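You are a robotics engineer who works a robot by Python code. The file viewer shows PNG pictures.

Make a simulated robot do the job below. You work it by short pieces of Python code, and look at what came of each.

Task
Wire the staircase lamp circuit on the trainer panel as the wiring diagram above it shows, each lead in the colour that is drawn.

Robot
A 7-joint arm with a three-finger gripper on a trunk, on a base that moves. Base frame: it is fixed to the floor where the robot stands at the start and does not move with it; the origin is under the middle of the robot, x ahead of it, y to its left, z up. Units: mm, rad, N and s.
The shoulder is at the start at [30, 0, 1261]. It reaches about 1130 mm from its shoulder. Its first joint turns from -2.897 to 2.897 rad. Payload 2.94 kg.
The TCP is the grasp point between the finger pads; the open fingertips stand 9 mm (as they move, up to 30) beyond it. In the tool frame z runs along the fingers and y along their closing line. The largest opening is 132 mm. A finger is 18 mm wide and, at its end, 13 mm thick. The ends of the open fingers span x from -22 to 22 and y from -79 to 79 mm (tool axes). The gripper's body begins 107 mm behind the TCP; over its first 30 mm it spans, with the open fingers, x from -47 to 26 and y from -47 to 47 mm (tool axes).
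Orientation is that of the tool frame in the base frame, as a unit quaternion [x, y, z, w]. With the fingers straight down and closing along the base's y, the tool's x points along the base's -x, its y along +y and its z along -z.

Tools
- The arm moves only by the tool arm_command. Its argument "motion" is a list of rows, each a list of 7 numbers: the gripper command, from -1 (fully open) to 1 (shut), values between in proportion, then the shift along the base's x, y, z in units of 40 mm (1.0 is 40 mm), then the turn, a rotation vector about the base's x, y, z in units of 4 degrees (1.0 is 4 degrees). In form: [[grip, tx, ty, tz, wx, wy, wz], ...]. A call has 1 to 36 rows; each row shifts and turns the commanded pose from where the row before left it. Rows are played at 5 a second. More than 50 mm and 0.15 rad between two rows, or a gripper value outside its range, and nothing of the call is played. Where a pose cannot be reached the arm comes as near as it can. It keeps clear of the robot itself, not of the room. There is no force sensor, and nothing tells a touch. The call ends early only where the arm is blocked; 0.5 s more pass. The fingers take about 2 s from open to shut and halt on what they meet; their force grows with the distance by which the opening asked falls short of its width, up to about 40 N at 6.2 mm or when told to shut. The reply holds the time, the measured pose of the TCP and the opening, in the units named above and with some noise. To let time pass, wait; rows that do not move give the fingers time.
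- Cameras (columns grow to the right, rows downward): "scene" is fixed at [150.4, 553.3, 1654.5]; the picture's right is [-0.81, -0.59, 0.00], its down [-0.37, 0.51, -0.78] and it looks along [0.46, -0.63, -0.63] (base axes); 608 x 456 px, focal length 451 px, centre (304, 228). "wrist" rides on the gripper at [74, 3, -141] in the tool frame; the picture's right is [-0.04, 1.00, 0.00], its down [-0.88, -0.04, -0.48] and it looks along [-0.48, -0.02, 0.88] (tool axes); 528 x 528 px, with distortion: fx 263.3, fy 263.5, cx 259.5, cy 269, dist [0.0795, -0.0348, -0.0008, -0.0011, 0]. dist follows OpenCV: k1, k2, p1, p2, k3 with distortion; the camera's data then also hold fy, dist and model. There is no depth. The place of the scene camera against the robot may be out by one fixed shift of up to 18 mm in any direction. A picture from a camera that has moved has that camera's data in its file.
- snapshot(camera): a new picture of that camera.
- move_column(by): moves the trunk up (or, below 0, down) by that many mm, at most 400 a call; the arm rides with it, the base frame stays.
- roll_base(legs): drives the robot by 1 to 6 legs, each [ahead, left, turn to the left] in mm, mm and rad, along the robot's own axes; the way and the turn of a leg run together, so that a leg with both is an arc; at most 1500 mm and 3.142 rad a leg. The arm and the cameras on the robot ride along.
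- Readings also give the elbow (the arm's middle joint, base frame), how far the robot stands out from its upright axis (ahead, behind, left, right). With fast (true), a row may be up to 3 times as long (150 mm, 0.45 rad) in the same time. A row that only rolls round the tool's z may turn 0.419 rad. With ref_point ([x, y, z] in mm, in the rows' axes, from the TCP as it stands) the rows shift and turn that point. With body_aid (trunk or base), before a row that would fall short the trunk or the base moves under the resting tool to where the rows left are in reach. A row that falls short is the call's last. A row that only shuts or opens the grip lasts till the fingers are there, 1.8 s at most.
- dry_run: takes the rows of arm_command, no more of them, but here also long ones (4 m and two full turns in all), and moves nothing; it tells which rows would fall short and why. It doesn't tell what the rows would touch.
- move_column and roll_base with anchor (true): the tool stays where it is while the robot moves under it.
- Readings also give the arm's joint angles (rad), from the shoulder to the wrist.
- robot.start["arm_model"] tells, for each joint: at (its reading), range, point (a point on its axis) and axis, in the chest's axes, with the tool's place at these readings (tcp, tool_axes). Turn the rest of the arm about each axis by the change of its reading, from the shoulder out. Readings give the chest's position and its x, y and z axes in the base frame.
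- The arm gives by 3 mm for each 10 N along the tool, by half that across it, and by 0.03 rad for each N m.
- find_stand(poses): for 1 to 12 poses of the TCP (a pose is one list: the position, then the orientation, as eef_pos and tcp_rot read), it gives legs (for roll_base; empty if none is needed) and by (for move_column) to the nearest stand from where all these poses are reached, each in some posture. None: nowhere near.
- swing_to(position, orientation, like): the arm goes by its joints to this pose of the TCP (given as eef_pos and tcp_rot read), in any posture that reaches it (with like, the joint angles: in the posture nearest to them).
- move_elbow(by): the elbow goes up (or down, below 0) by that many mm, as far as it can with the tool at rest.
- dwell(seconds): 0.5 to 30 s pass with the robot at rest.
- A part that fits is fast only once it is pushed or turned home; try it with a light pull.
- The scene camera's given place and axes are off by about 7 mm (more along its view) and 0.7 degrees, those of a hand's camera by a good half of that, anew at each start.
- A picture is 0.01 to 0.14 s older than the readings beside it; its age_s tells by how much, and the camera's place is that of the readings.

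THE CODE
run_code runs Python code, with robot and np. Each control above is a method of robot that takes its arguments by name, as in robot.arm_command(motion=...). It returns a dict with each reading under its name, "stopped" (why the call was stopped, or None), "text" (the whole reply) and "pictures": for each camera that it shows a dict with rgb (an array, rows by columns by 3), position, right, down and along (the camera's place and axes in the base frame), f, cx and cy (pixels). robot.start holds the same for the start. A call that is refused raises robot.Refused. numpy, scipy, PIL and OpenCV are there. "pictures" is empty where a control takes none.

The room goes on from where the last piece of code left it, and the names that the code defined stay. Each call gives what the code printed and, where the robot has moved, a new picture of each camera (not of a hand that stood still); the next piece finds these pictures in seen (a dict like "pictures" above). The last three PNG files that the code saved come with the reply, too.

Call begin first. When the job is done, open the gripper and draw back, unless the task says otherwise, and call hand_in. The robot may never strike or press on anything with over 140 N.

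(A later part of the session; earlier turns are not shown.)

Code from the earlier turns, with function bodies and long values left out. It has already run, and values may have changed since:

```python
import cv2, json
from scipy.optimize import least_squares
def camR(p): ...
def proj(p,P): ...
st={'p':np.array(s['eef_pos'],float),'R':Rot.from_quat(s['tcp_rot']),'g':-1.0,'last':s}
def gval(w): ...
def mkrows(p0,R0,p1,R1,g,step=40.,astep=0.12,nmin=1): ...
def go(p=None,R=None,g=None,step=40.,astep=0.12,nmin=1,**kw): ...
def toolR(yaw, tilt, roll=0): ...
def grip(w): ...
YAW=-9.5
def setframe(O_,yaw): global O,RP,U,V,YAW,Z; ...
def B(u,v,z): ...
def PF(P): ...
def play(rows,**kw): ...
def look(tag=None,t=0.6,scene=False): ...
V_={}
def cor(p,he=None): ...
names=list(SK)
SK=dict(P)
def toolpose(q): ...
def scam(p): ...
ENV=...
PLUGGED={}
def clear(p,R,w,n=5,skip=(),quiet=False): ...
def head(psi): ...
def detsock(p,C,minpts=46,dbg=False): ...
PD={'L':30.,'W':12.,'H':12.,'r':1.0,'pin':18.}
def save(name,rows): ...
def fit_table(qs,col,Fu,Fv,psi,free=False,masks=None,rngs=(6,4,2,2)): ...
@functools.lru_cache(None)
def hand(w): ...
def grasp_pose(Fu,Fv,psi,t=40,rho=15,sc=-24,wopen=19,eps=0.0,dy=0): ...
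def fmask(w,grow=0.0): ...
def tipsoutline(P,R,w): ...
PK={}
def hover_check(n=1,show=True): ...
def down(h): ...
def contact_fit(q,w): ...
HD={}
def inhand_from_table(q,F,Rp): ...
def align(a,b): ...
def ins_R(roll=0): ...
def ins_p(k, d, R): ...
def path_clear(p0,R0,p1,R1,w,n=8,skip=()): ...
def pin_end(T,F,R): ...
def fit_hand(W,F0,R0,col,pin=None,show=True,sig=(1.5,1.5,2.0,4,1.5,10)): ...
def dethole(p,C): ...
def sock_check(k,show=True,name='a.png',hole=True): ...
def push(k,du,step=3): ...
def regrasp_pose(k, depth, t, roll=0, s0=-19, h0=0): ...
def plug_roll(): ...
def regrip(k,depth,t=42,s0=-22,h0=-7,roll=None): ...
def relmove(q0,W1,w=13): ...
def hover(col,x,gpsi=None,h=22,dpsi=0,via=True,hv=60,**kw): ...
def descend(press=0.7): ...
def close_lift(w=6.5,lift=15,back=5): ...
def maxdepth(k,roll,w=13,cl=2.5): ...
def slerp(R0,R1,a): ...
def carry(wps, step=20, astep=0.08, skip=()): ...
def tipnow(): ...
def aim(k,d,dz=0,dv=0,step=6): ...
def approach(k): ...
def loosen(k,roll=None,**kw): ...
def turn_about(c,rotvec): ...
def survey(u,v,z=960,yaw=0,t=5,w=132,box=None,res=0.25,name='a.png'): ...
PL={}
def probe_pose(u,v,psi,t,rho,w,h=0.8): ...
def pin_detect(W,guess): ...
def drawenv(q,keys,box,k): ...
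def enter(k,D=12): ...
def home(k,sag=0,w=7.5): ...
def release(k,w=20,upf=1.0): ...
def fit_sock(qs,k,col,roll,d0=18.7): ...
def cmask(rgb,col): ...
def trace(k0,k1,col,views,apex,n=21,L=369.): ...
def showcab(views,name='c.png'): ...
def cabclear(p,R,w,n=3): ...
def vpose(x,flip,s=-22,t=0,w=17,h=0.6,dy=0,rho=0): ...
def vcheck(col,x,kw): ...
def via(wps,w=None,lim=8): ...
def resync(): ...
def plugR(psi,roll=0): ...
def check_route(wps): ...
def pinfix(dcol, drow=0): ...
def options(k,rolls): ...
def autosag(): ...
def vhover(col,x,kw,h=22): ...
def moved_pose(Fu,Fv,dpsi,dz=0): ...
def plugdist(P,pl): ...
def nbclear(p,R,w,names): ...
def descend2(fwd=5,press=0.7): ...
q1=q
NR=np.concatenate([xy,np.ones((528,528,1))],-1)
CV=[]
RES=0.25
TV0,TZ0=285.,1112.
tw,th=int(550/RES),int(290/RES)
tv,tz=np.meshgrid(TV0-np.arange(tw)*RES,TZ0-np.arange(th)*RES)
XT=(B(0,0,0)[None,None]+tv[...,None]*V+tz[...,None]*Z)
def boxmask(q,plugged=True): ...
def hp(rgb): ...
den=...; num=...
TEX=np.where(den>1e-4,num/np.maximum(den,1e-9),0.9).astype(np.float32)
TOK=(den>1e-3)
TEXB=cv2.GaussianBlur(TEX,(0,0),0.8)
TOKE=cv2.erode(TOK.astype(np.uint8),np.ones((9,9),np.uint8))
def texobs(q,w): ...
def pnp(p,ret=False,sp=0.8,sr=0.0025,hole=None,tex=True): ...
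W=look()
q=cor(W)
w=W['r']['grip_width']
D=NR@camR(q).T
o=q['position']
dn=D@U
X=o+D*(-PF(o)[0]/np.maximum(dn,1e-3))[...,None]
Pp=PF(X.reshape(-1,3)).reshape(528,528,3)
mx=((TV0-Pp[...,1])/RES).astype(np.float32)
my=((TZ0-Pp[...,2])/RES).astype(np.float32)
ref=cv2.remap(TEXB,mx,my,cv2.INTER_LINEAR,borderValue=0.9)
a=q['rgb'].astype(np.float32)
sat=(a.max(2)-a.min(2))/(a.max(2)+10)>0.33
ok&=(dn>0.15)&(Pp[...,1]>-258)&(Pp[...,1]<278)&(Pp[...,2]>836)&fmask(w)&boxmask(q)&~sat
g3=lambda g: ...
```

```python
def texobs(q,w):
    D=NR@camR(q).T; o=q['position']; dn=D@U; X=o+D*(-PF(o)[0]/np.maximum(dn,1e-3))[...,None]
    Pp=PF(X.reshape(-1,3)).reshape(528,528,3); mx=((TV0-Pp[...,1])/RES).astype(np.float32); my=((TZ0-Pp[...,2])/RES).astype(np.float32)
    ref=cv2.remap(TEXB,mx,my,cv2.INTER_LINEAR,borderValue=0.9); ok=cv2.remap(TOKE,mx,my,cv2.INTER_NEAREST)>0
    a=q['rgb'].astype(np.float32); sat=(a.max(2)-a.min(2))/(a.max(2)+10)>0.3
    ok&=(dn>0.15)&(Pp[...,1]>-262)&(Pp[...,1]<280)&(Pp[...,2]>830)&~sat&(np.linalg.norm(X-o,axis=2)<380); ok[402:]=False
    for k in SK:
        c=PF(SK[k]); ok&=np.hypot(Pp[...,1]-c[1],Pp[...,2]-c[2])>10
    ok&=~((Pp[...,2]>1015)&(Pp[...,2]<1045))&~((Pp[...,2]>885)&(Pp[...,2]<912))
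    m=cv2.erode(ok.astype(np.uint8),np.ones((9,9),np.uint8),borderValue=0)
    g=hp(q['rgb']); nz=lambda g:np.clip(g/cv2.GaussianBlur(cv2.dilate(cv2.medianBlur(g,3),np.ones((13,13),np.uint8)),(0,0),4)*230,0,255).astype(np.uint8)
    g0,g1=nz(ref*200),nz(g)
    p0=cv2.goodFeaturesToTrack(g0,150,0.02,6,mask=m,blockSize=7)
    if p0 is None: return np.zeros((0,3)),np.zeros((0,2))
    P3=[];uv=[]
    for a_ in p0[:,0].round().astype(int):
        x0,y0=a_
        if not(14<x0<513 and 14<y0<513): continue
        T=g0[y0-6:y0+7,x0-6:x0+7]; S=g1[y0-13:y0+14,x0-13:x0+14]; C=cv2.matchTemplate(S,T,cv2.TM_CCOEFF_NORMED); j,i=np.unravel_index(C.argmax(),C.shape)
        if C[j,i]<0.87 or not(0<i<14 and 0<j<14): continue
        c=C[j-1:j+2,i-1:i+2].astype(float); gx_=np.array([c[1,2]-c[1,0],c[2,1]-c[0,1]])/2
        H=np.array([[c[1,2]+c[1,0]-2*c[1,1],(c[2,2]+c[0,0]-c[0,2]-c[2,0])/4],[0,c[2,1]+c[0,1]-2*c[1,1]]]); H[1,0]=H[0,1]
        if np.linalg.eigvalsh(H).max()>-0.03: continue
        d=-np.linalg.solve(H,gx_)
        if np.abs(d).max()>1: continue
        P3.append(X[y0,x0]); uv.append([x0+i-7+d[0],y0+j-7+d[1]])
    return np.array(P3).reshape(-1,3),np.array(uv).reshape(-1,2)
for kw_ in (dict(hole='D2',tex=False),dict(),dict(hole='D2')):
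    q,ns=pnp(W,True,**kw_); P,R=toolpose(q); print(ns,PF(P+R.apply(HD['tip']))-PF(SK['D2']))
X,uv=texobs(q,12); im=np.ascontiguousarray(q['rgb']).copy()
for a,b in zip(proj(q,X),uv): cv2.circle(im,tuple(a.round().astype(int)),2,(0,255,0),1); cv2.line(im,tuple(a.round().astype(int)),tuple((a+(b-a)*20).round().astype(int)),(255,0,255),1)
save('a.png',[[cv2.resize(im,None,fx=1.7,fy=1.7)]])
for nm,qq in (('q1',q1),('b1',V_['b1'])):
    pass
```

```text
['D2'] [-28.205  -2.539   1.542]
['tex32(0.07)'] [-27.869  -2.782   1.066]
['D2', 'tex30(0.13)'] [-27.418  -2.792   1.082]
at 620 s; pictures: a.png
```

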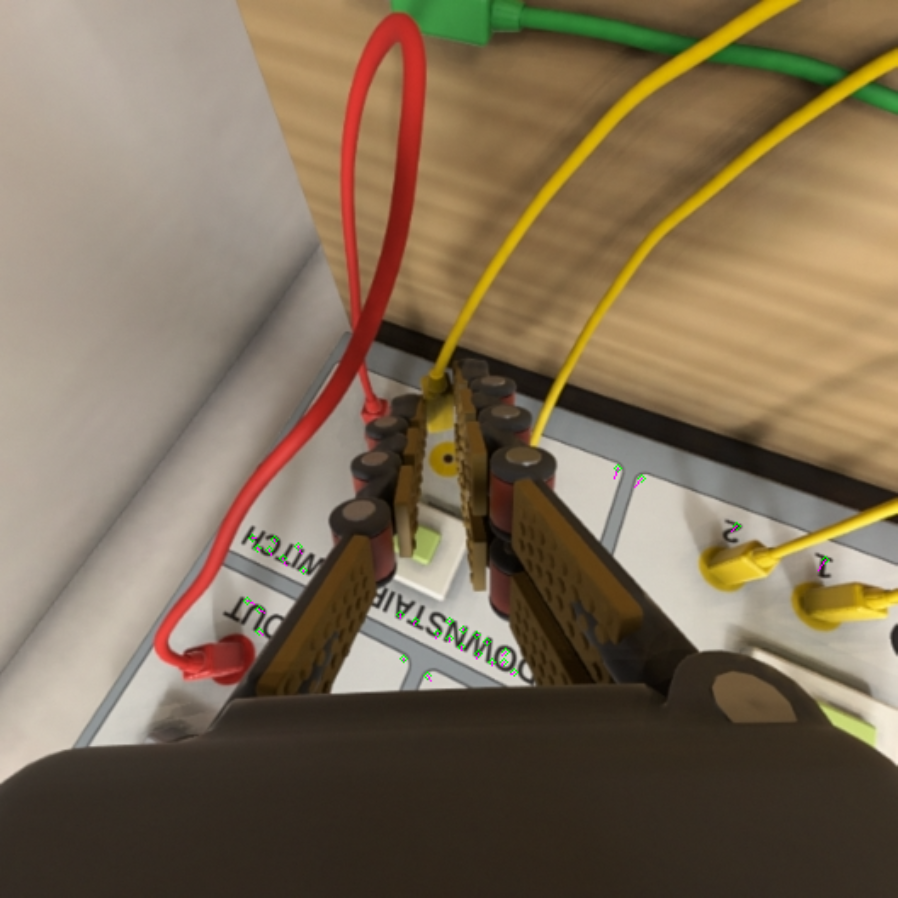

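```python
sock_check('D2',show=False); approach('D2')
```

```text
D2,tex30(0.13) | tip-socket [-27.44  -2.79   1.07] axis [-0.4 -0.2] tip off [ 0.6 -2.7  1. ] w 12.2
D2,tex41(0.12) | tip-socket [-12.31   0.33  -0.69] axis [-0.3  0. ] tip off [ 1.2 -2.4  0.3] w 12.2
D2,tex43(0.11) | tip-socket [-7.85 -0.05 -0.12] axis [-0.4 -0.2] tip off [ 1.4 -2.5  0.2] w 12.2
tex45(0.07) | tip-socket [-3.45 -0.22  0.18] axis [-0.5 -0.2] tip off [ 1.  -2.7  0.4] w 12.2
at 624 s; pictures: scene, wrist, a.png
```

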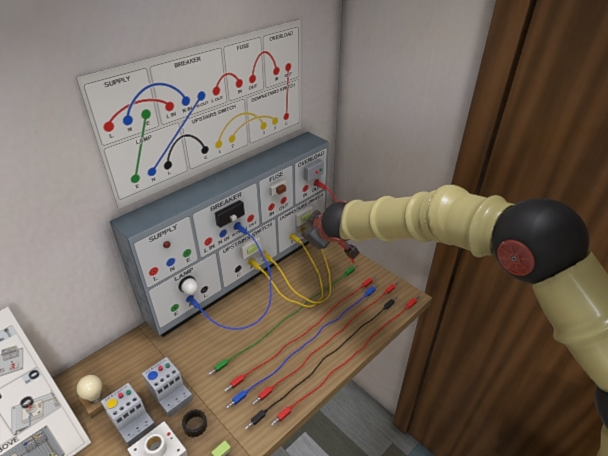

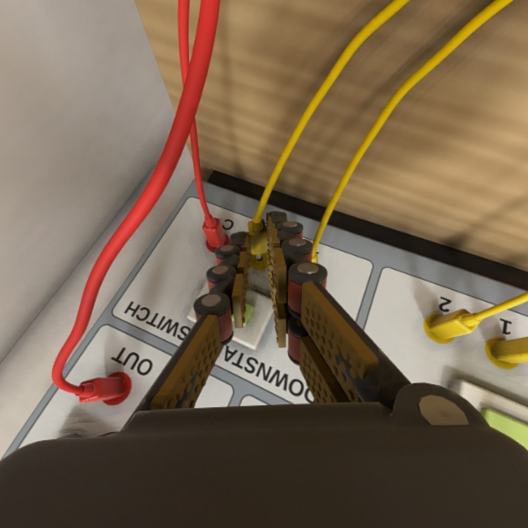

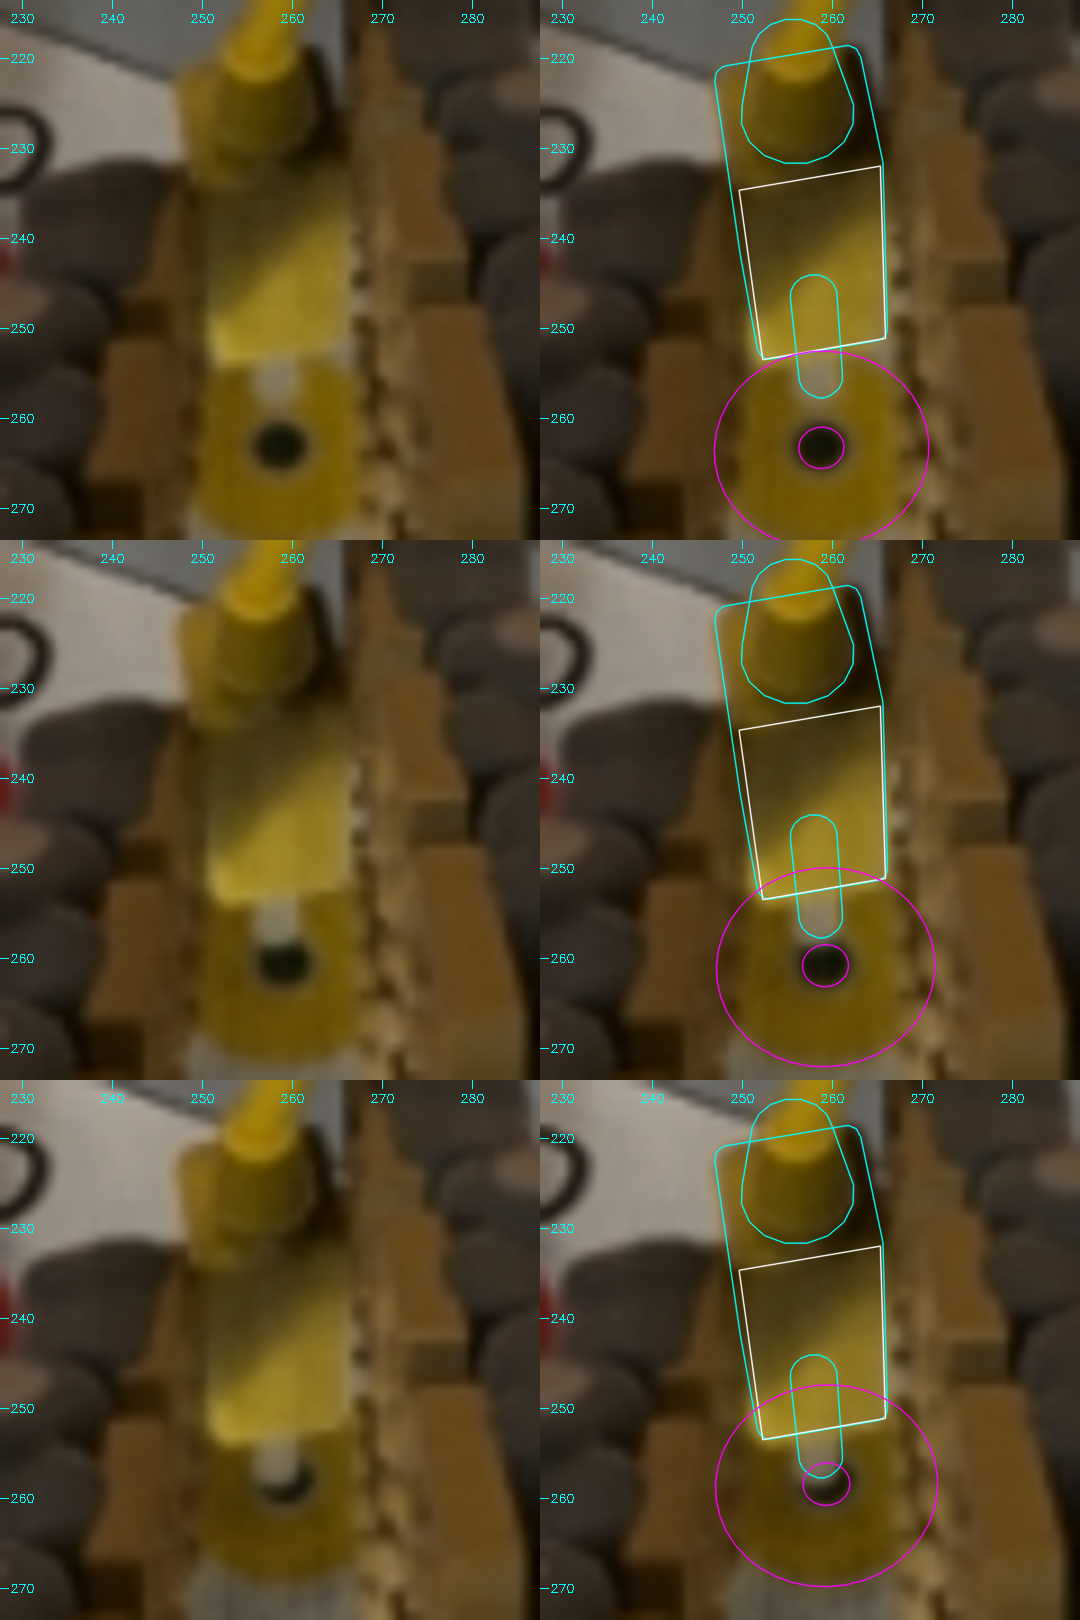

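```python
pinfix(-0.45,0.8); print(HD['e']); ok=enter('D2',11.8); print(ok,HD['e'],plug_roll())
for ro in (-34,-30,-26,-22):
  for h0 in (-7,-5):
    p,R=regrasp_pose('D2',18.7,42,ro,-22,h0); print(ro,h0,end=' '); clear(p,R,11,2); 
    p,R=regrasp_pose('D2',11.3,42,ro,-22,h0); clear(p,R,18,2); print(cabclear(p,R,18,2))
```

```text
[-3.204 -0.316  0.896]
tex47(0.07) | tip-socket [ 0.98  0.25 -0.2 ] axis [-0.5 -0.2] tip off [ 0.9 -2.4  0.2] w 12.2
tex43(0.07) | tip-socket [ 4.13  0.22 -0.32] axis [-0.4 -0.2] tip off [ 0.6 -2.5  0.1] w 12.2
tex45(0.08) | tip-socket [ 6.27  0.22 -0.31] axis [-0.5 -0.3] tip off [-0.8 -2.5  0.1] w 12.2
tex43(0.06) | tip-socket [10.17  0.21 -0.09] axis [-0.4 -0.2] tip off [-0.4 -2.5  0.3] w 12.2
tex41(0.06) | tip-socket [11.15  0.2  -0.12] axis [-0.5 -0.4] tip off [-1.  -2.5  0.3] w 12.2
True [11.146  0.199 -0.119] -34.12172736210868
-34 -7 clear: [(-0.6, 'B', 'D1'), (4.9, 'Btip', 'D1')]
clear: [(-2.8, 'B', 'D1'), (1.5, 'Btip', 'D1')]
[(5, 'B', 'U1-D1'), (11, 'A', 'U1-D1')]
-34 -5 clear: [(-1.0, 'B', 'D1'), (4.9, 'Btip', 'D1')]
clear: [(-2.8, 'B', 'D1'), (1.5, 'Btip', 'D1')]
[(5, 'B', 'U1-D1'), (10, 'A', 'U1-D1')]
-30 -7 clear: [(-0.1, 'B', 'D1'), (5.7, 'Btip', 'panel')]
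clear: [(-2.0, 'B', 'D1'), (3.1, 'Btip', 'D1')]
[(6, 'B', 'U1-D1'), (11, 'A', 'U1-D1')]
-30 -5 clear: [(0.3, 'B', 'D1'), (5.4, 'A', 'D1')]
clear: [(-1.6, 'B', 'D1'), (3.1, 'Btip', 'D1')]
[(7, 'B', 'U1-D1'), (10, 'A', 'U1-D1')]
-26 -7 clear: [(1.7, 'B', 'D1'), (5.7, 'Btip', 'panel')]
clear: [(-0.9, 'B', 'D1'), (4.6, 'Btip', 'D1')]
[(8, 'B', 'U1-D1'), (11, 'A', 'U1-D1')]
-26 -5 clear: [(1.5, 'B', 'D1'), (5.4, 'A', 'D1')]
clear: [(-0.1, 'B', 'D1'), (4.6, 'Btip', 'D1')]
[(9, 'B', 'U1-D1'), (11, 'A', 'U1-D1')]
-22 -7 clear: [(2.8, 'B', 'D1'), (5.7, 'Btip', 'panel')]
clear: [(0.4, 'B', 'D1'), (6.0, 'Btip', 'D1')]
[(10, 'B', 'U1-D1'), (10, 'T', 'DC-OO')]
-22 -5 clear: [(2.7, 'B', 'D1'), (5.6, 'A', 'D1')]
clear: [(1.4, 'B', 'D1'), (6.0, 'Btip', 'D1')]
[(10, 'B', 'U1-D1'), (11, 'T', 'DC-OO')]
at 631 s; pictures: scene, wrist, b.png
```

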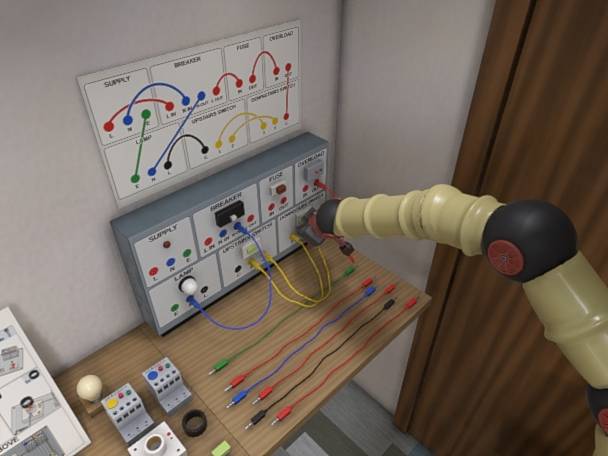

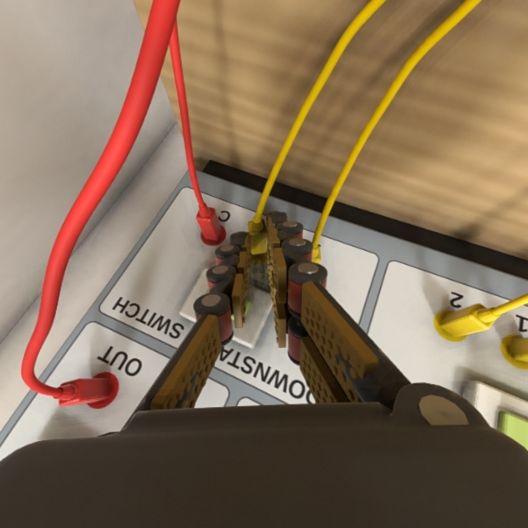

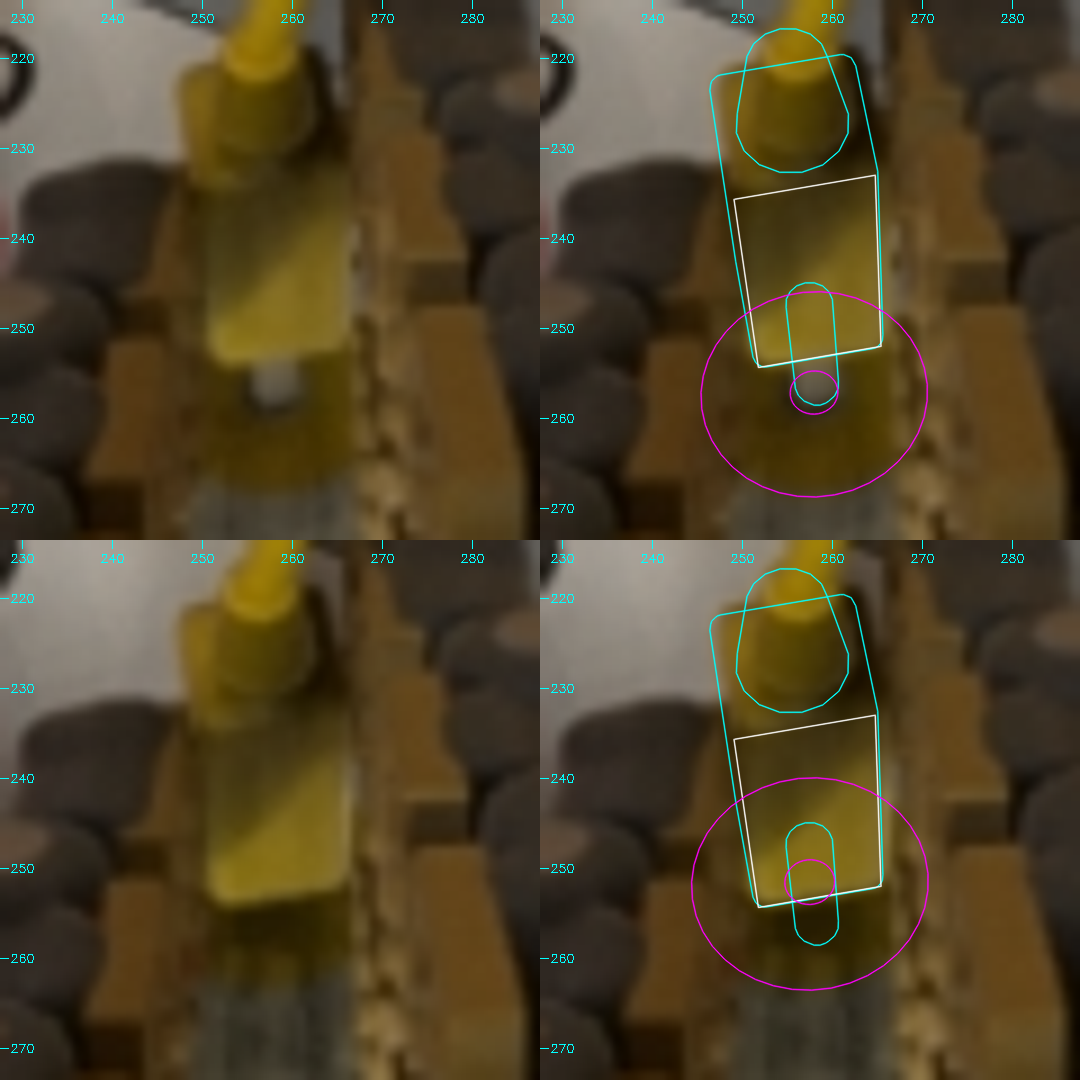

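```python
clear(st['p']+HD['off'],st['R'],18,3)
loosen('D2',roll=-21,h0=-6)
```

```text
clear: [(1.0, 'A', 'D1'), (2.7, 'Btip', 'D1'), (3.1, 'Atip', 'D1')]
tex43(0.07) | tip-socket [10.9  -0.37 -0.02] axis [-0.4 -0.3] tip off [ 0.7 -3.1  0.4] w 18.0
roll -21 clear: [(3.0, 'B', 'D1'), (5.7, 'Btip', 'panel'), (5.9, 'A', 'D1'), (9.8, 'Btip', 'D1')]
tex31(0.08) | tip-socket [11.19  0.26 -0.24] axis [-0.   0.1] tip off [ 0.8 -2.8  0.1] w 18.0
at 634 s; pictures: scene, wrist, a.png
```

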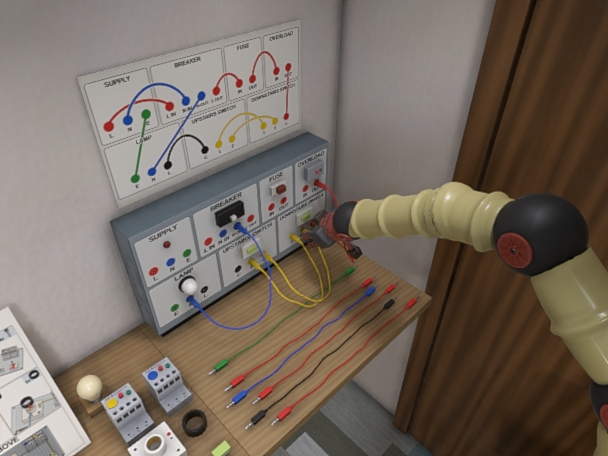

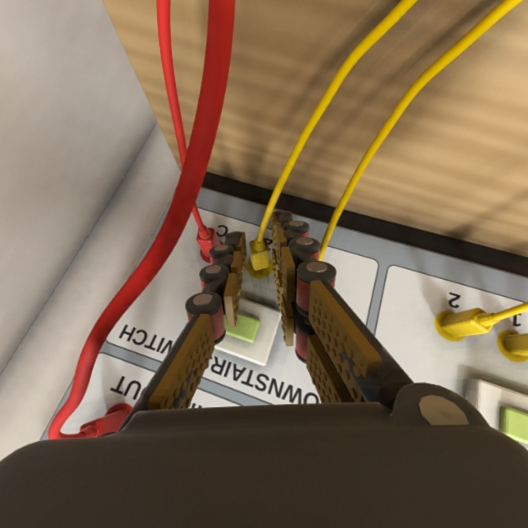

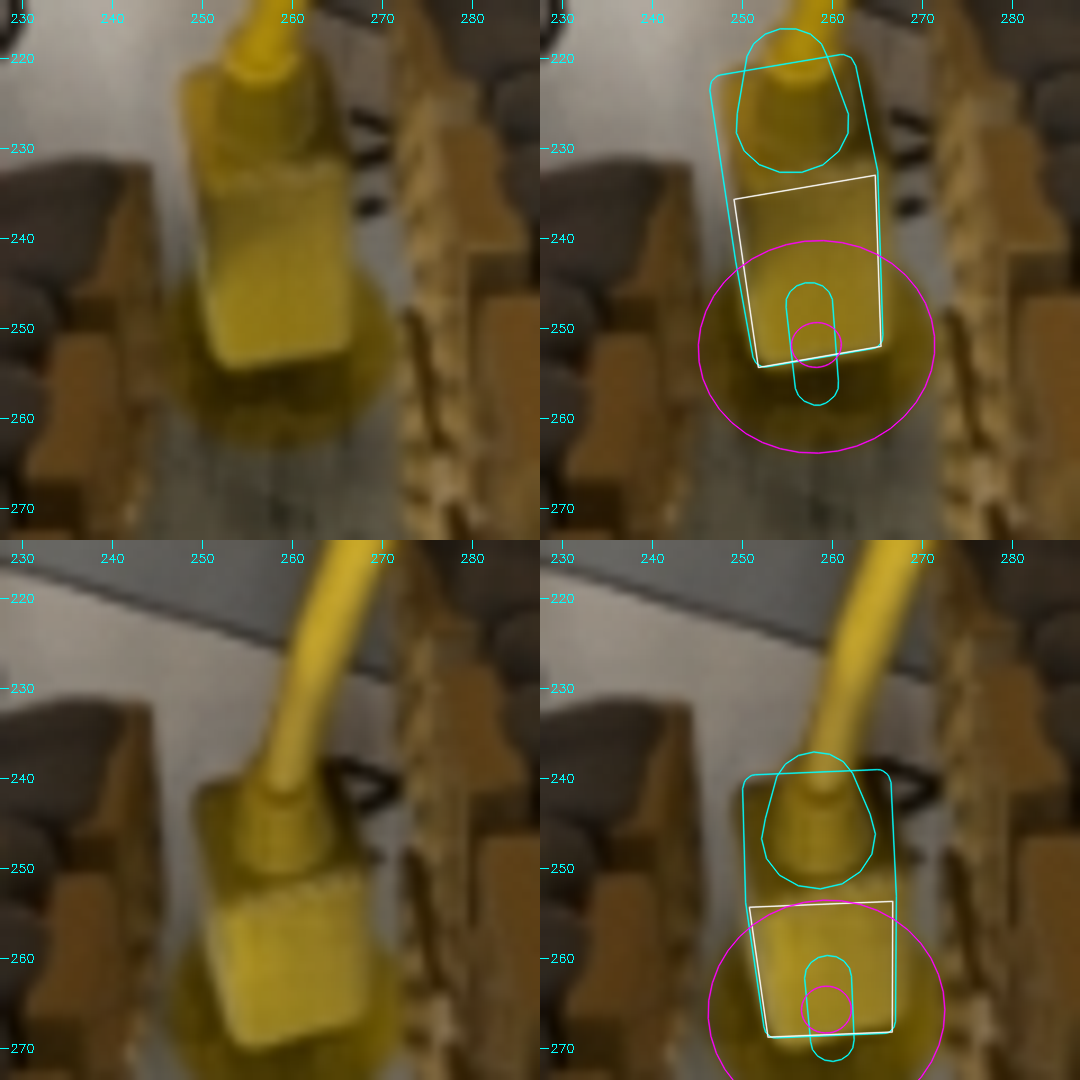

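```python
print(home('D2',sag=0))
```

```text
tex31(0.07) | tip-socket [11.08  0.14 -0.23] axis [ 0.2 -0. ] tip off [ 0.7 -2.7 -0.1] w 12.0
tex37(0.09) | tip-socket [17.77  0.09 -0.49] axis [-0.2 -0.8] tip off [-8.6 -2.7 -0.4] w 12.0
push log (asked, moved) [(3.0, 0.7), (6.0, 2.3), (8.0, 5.5), (10.0, 7.8), (12.0, 7.2), (14.0, 9.5), (16.0, 7.2)] depth 11.1 -> 18.2 17.8 pull moved -0.55 after 0.16 n 38
True
at 648 s; pictures: scene, wrist, b.png
```

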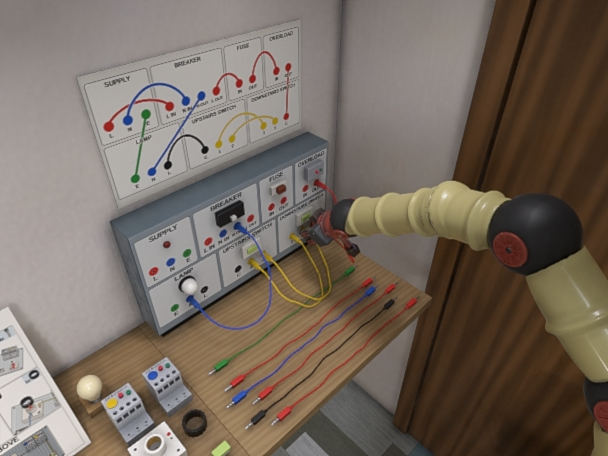

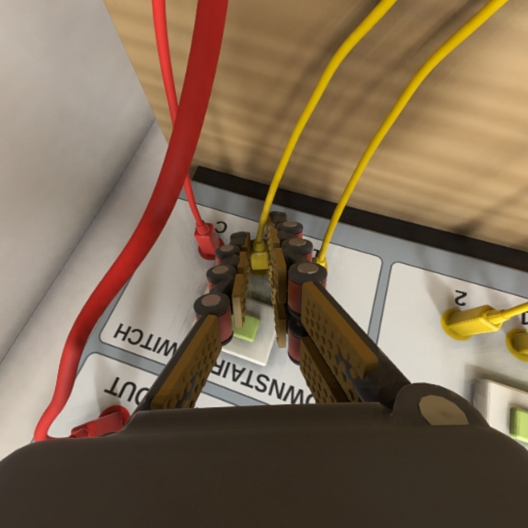

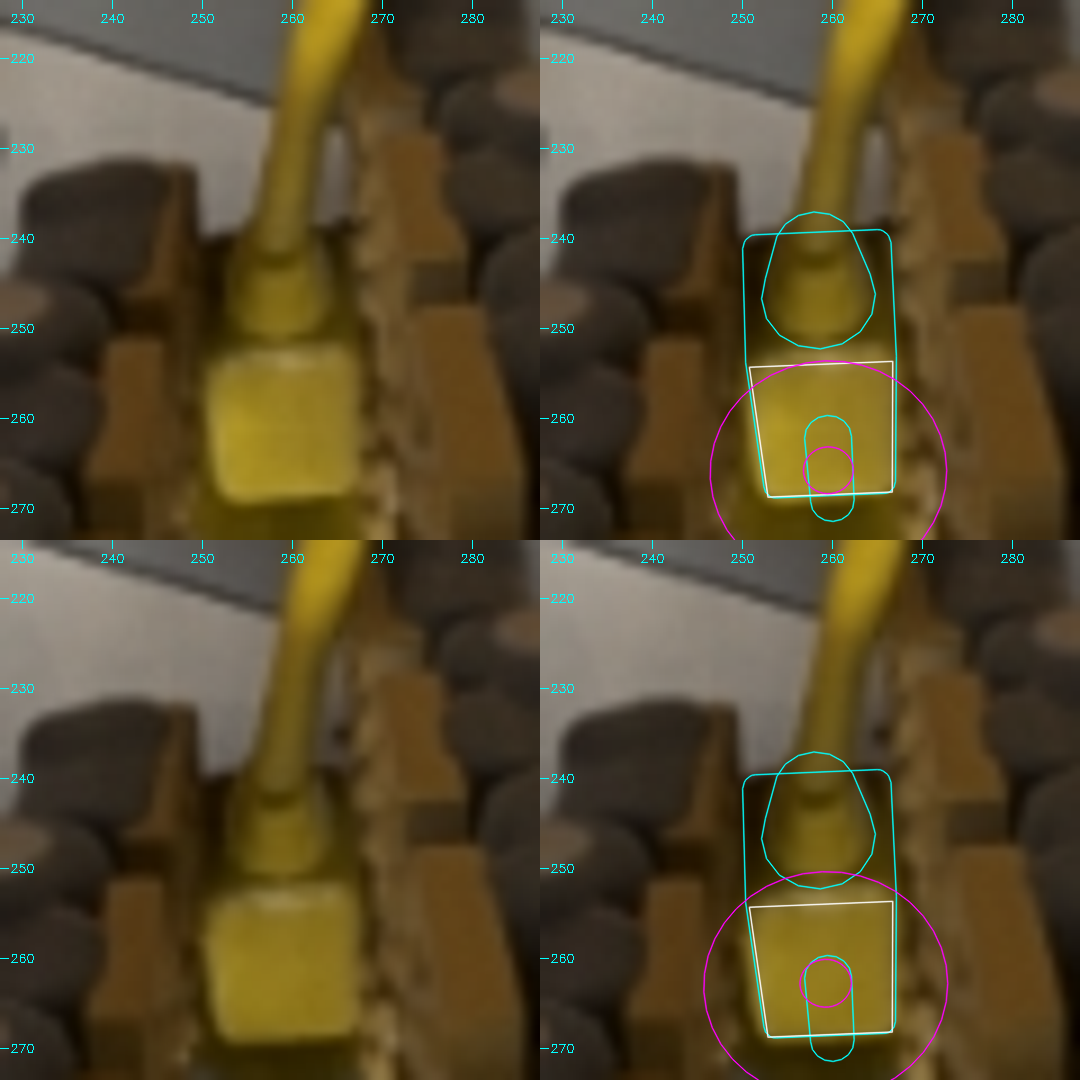

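```python
def depthnow(k):
    W=look(); q,ns=pnp(W,True,sp=2.0); P,R=toolpose(q); return (P+R.apply(HD['F'])-SK[k])@U+PD['pin'],ns
def home(k,sag=0,w=7.5):
    e=HD['e']; go(st['p']-V*e[1]-Z*e[2])
    grip(w)
    if sag: turn_about(SK[k]-HD['off'],st['R'].apply([0,1,0])*np.radians(sag))
    sock_check(k,hole=False,show=False); ims=[HD['img']]; D,ns=depthnow(k); cmd=0; prev=0; log=[]; still=0
    while True:
        du=3.0 if cmd<6 else 2.0
        go(st['p']+U*du,step=3); cmd+=du; m=depthnow(k)[0]-D; log.append((cmd,round(float(m),1)))
        still=still+1 if m-prev<0.4 else 0; prev=m
        if (still>=1 and cmd-m>=5) or cmd-m>7.5 or cmd>16: break
    lag=cmd-prev; sock_check(k,hole=False,show=False); ims.append(HD['img'])
    go(st['p']-U*(lag+1.5),step=3); m2=depthnow(k)[0]-D
    go(st['p']+U*5,step=3); m3=depthnow(k)[0]-D; go(st['p']-U*3,step=3)
    print('push log (asked, moved)',log,'depth',round(D,1),'->',round(D+prev,1),'pull moved',round(m2-prev,2),'after',round(m3-prev,2),ns)
    save('b.png',ims); return prev>5.2 and still>=1 and abs(m2-prev)<0.7
print(depthnow('D2'))
def retreat(k,wps,w=17):
    PLUGGED[k]=HD['col']; HD['k']=None; R=st['R']; p0=st['p']; R0=R; rows=[]; base=st['p'].copy()
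    for d in wps:
        p=base+U*d[0]+V*d[1]+Z*d[2]
        c=min(path_clear(p0+HD['off'],R,p+HD['off'],R,w,3,skip=(k,))); cc=min(cabclear(p0+(p-p0)*a+HD['off'],R,w,1)[0] for a in (0.33,0.66,1)); print(d,c,cc); assert c>0.5
        rows+=mkrows(p0,R,p,R,gval(w),8 if not rows else 15); p0=p
    return rows
rows=retreat('D2',[(-14,3,11),(-35,15,30),(-60,45,70),(-80,70,110)])
```

```text
(np.float64(17.75462521505255), ['tex36(0.10)'])
(-14, 3, 11) 2.2 (9, 'T', 'DC-OO')
(-35, 15, 30) 7.1 (12, 'T', 'DC-OO')
(-60, 45, 70) 23.8 (23, 'T', 'DC-OO')
(-80, 70, 110) 68.4 (48, 'Ttip', 'DC-OO')
at 648 s; pictures: scene, wrist
```

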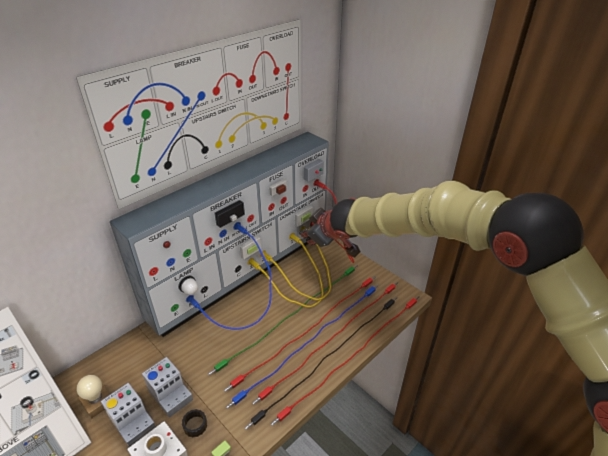

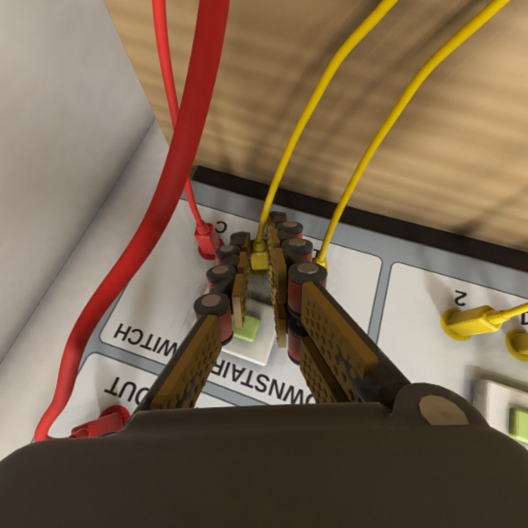

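```python
grip(17.5); play(rows)
via([((-180,-70,990),toolR(YAW,25,-5))],17)
q=survey(-235,-90,985,yaw=0,t=14,w=132,box=(-350,-40,-290,80),res=0.4)
qa=q; Sa=scam(q['S']) if 'S' in q else None
```

```text
via [85.5]
['UC', 'tex14(0.04)']
at 656 s; pictures: scene, wrist, a.png
```

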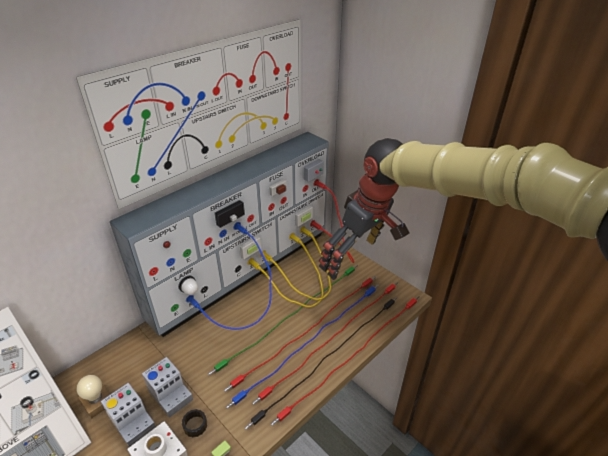

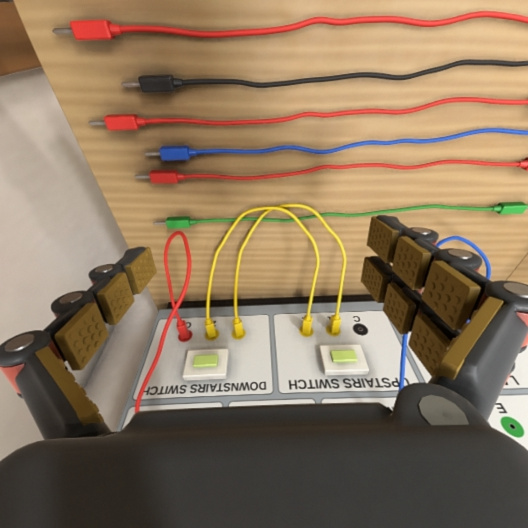

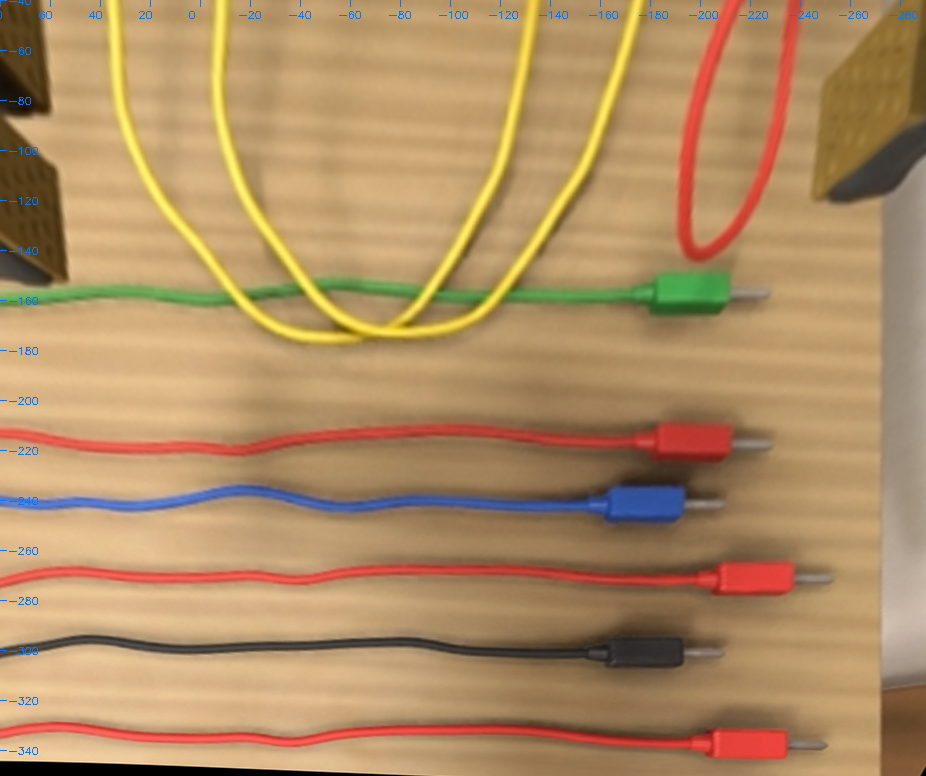

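```python
trace('U2','D2','yellow',[qa,Sa],(-173,-85,808)); trace('LN','BNO','blue',[qa,Sa],(-160,110,875)) if False else None
showcab([qa,Sa])
for k,ro in (('UC',[-60,-50,-45,-40,-30,-20,-10,0,10]),('LL',[-20,-10,0,10,20,30,40,50]),('LE',[-50,-40,-30,-20,-10,0])):
    print(k); options(k,ro)
for n,c in (('k9R','black'),('r10R','red'),('r8R','red')):
    xx,F_,Rp_,e=fit_table([qa],c,*PL[n],masks=[fmask(131)]); print(n,xx,e)
```

```text
U2 D2 [[-38, -28, 876], [-72, -24, 865], [-103, -18, 843], [-133, -24, 822], [-159, -48, 810], [-168, -82, 804], [-155, -117, 805], [-130, -141, 817], [-102, -156, 838], [-71, -164, 860], [-38, -170, 876]]
UC
-60 18.5 [(14, 'palm', 'LN-BNO'), (19, 'A', 'LN-BNO')] [(1, 'A', 'LN-BNO')]
-50 18.5 [(20, 'Ttip', 'U1-D1'), (26, 'palm', 'LN-BNO')] [(1, 'A', 'LN-BNO')]
-45 18.5 [(18, 'Ttip', 'U1-D1'), (22, 'palm', 'LN-BNO')] [(1, 'A', 'LN-BNO')]
-40 18.5 [(18, 'Ttip', 'U1-D1'), (18, 'palm', 'LN-BNO')] [(1, 'A', 'LN-BNO')]
-30 18.5 [(6, 'T', 'LN-BNO'), (12, 'palm', 'LN-BNO')] [(1, 'A', 'LN-BNO')]
-20 18.5 [(1, 'T', 'LN-BNO'), (9, 'palm', 'LN-BNO')] [(1, 'A', 'LN-BNO')]
-10 18.5 [(2, 'T', 'LN-BNO'), (7, 'palm', 'LN-BNO')] [(1, 'A', 'LN-BNO')]
0 18.5 [(6, 'palm', 'LN-BNO'), (15, 'A', 'LN-BNO')] [(0, 'A', 'LN-BNO')]
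10 18.5 [(4, 'A', 'LN-BNO'), (7, 'palm', 'LN-BNO')] [(1, 'A', 'LN-BNO')]
LL
-20 16.9 [(12, 'A', 'LN-BNO'), (12, 'B', 'LN-BNO')] [(3, 'A', 'LN-BNO')]
-10 18.5 [(14, 'A', 'LN-BNO'), (17, 'B', 'LN-BNO')] [(6, 'A', 'LN-BNO')]
0 18.5 [(14, 'A', 'LN-BNO'), (21, 'Atip', 'LN-BNO')] [(6, 'Atip', 'LN-BNO')]
10 18.5 [(15, 'A', 'LN-BNO'), (20, 'Atip', 'LN-BNO')] [(5, 'Atip', 'LN-BNO')]
20 18.5 [(14, 'palm', 'LN-BNO'), (18, 'A', 'LN-BNO')] [(5, 'Atip', 'LN-BNO')]
30 18.5 [(0, 'palm', 'LN-BNO'), (14, 'T', 'LN-BNO')] [(4, 'Atip', 'LN-BNO')]
40 18.5 [(1, 'box', 'LN-BNO'), (1, 'palm', 'LN-BNO')] [(1, 'T', 'LN-BNO')]
50 18.5 [(2, 'palm', 'LN-BNO'), (3, 'box', 'LN-BNO')] [(1, 'T', 'LN-BNO')]
LE
-50 18.5 [(20, 'Ttip', 'LN-BNO'), (33, 'Atip', 'LN-BNO')] [(27, 'Ttip', 'LN-BNO')]
-40 18.5 [(18, 'Ttip', 'LN-BNO'), (31, 'T', 'LN-BNO')] [(24, 'Ttip', 'LN-BNO')]
-30 18.5 [(17, 'Ttip', 'LN-BNO'), (28, 'T', 'LN-BNO')] [(22, 'Ttip', 'LN-BNO')]
-20 18.5 [(18, 'Ttip', 'LN-BNO'), (24, 'T', 'LN-BNO')] [(22, 'Ttip', 'LN-BNO')]
-10 18.5 [(20, 'T', 'LN-BNO'), (20, 'Ttip', 'LN-BNO')] [(23, 'Ttip', 'LN-BNO')]
0 18.5 [(16, 'T', 'LN-BNO'), (20, 'Ttip', 'LN-BNO')] [(23, 'Ttip', 'LN-BNO')]
k9R [-300.517 -193.023  -90.135] (62, 0.21)
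r10R [-337.866 -234.356  -91.136] (75, 0.46)
r8R [-270.397 -237.07   -89.83 ] (60, 0.17)
at 656 s; pictures: c.png
```

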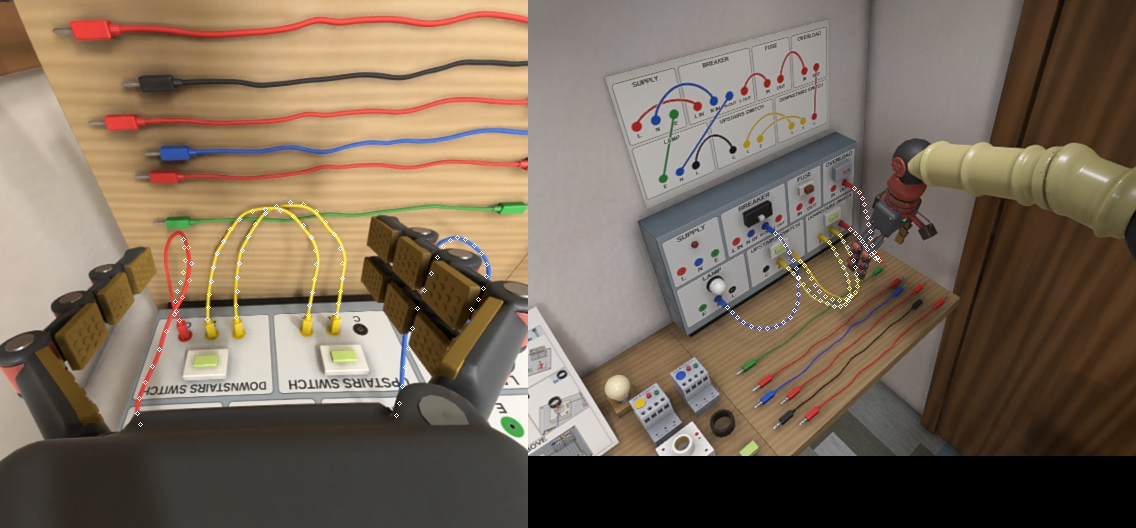

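```python
PL['k9R']=(-300.3,-193.1,-90.1); x=PL['k9R']
pg,Rg,dep=grasp_pose(*x,t=38,rho=10,wopen=18); print(nbclear(pg,Rg,18,['r8R','r10R']),cabclear(pg,Rg,18,1))
P=PF(pg+Rg.apply(np.vstack([hand(18)[k] for k in('Atip','Ttip','Btip')]))); m=P[:,2]<806; print(P[m,0].min(),P[m,0].max())
grip(18)
via([((-275,-140,935),toolR(YAW-55,28,5))],18)
hover('black',x,t=38,rho=10,sc=-24,wopen=18,h=16,via=True)
```

```text
[(17.4, 'Ttip', 'r10R'), (21.2, 'Btip', 'r8R'), (26.0, 'Atip', 'r8R'), (34.6, 'T', 'r10R')] [(106, 'B', 'DC-OO')]
-322.4155442818282 -277.18910495803505
via [100.8]
clear: [(130.8, 'Btip', 'wall'), (141.1, 'Ttip', 'wall'), (143.6, 'B', 'wall'), (151.3, 'Atip', 'wall'), (153.9, 'T', 'wall')]
path [np.float64(15.756924048195287), 100.8, 95.5, 90.2, 85.0, 79.9, 74.8, 69.7, 64.7, 59.8, 59.8, 45.1, 30.4, 15.8]
[0.187, 0.094, 0.546, 1.71, -0.944, 0.862, 2.278] 17.8
sockets [] fit [-299.605 -191.869  -90.177] (61, 0.34) to go (fwd,left,up) [ -3.474  -1.362 -15.297] rot [ 0.056 -0.175  0.011] off [ 2.192 -2.237 -0.456] depth 5.4
at 664 s; pictures: scene, wrist, a.png
```

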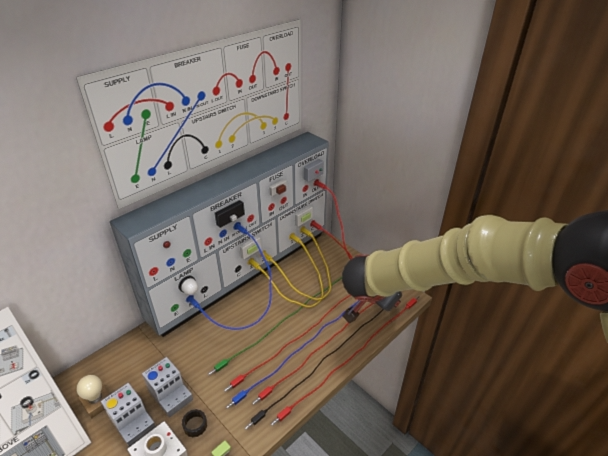

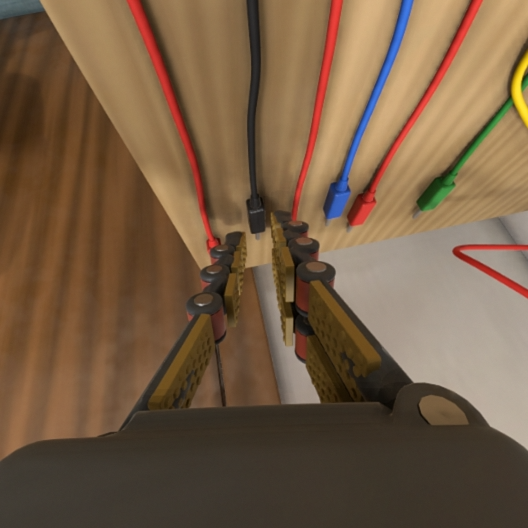

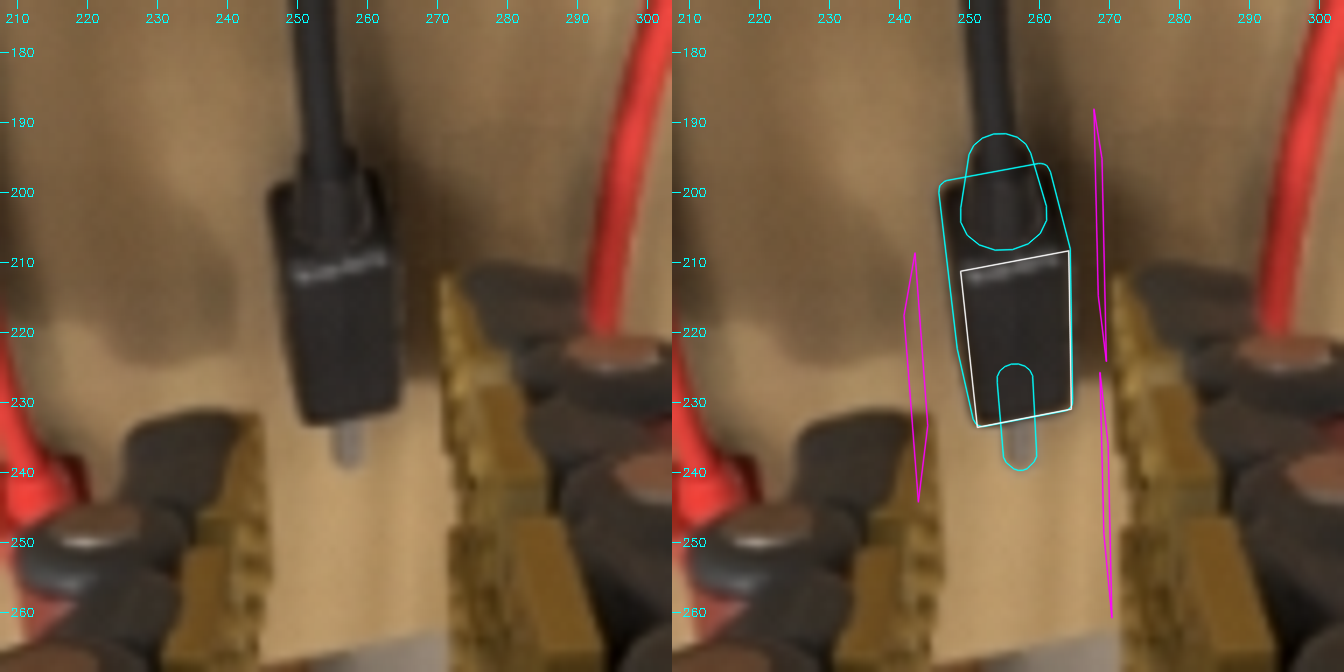

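```python
descend()
```

```text
sockets [] fit [-298.55  -193.226  -89.885] (60, 0.3) to go (fwd,left,up) [ 0.156  0.235 -8.719] rot [-0.331  0.153  0.284] off [ 2.722 -3.47   0.211] depth 5.4
sockets [] fit [-299.745 -194.853  -89.837] (56, 0.32) to go (fwd,left,up) [ 2.281 -0.464 -0.361] rot [-0.261  0.097  0.434] off [ 1.827 -2.893  0.982] depth 5.4
low was 0.5 fit [-299.793 -193.993  -89.749] (56, 0.33) sc -25.5 thumb corner above axis 0.7
w 17.8
at 667 s; pictures: scene, wrist, a.png
```

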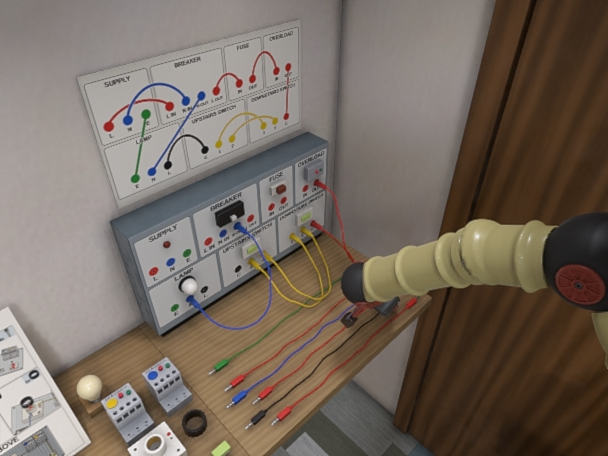

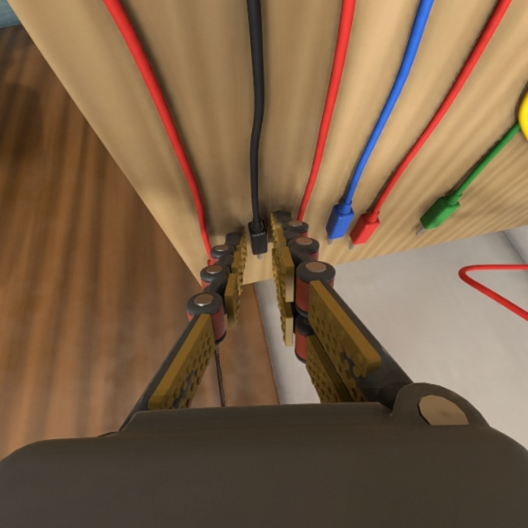

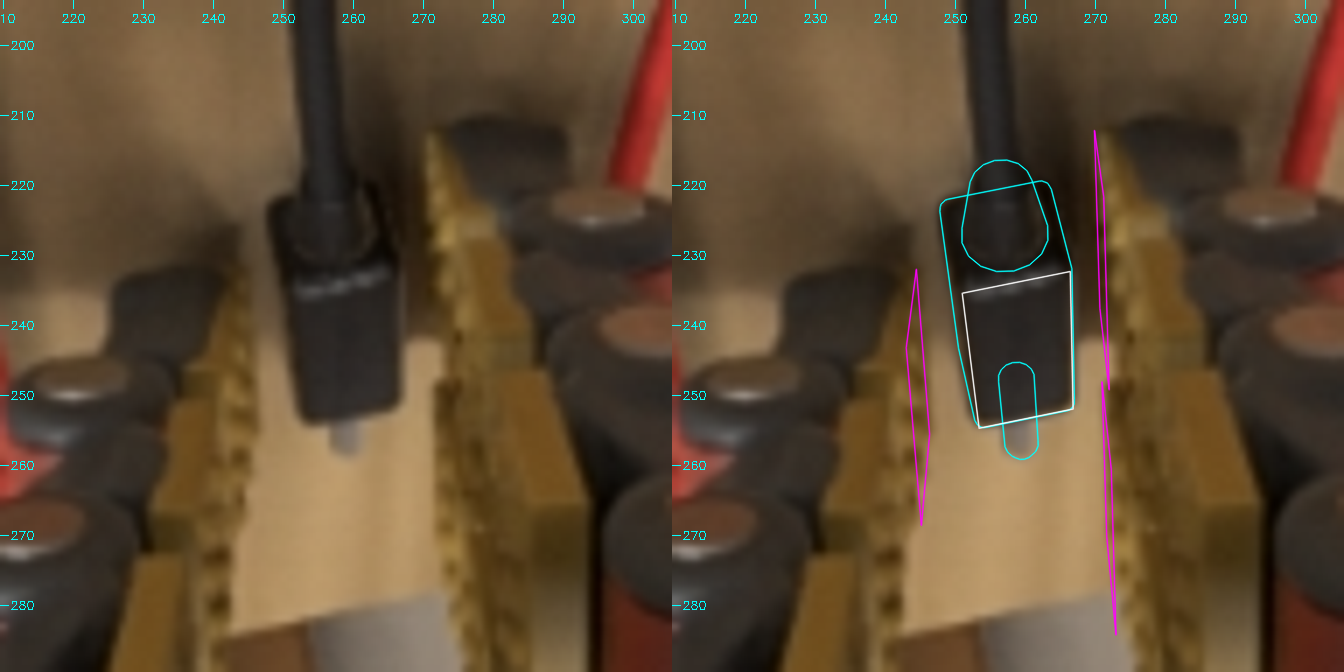

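```python
def tune(target=-24):
    qc,x,F,Rp=PK['c']
go(st['p']+head(PK['psi'])*1.2,step=3); PK['x']=PK['fit']; hover_check(show=False)
PK['c']=contact_fit(PK['q'],PK['q']['r']['grip_width'])
close_lift(lift=15,back=0)
```

```text
sockets [] fit [-299.951 -194.634  -89.859] (56, 0.26) to go (fwd,left,up) [ 0.726 -0.62  -0.365] rot [-0.362  0.16   0.302] off [ 1.789 -3.027  1.014] depth 5.4
low was 0.5 fit [-300.011 -193.669  -89.788] (56, 0.25) sc -23.9 thumb corner above axis 0.6
w 12.6 12.6
pin seen at [258.24  257.744] 0.21
in hand: change [-0.58  -0.542  0.403 -0.663  0.461  0.588] 58 0.46 tip [-23.778  -0.971  52.95 ] end px [258.206 257.783] tilt 38.0 yaw -0.7
at 672 s; pictures: scene, wrist, b.png
```

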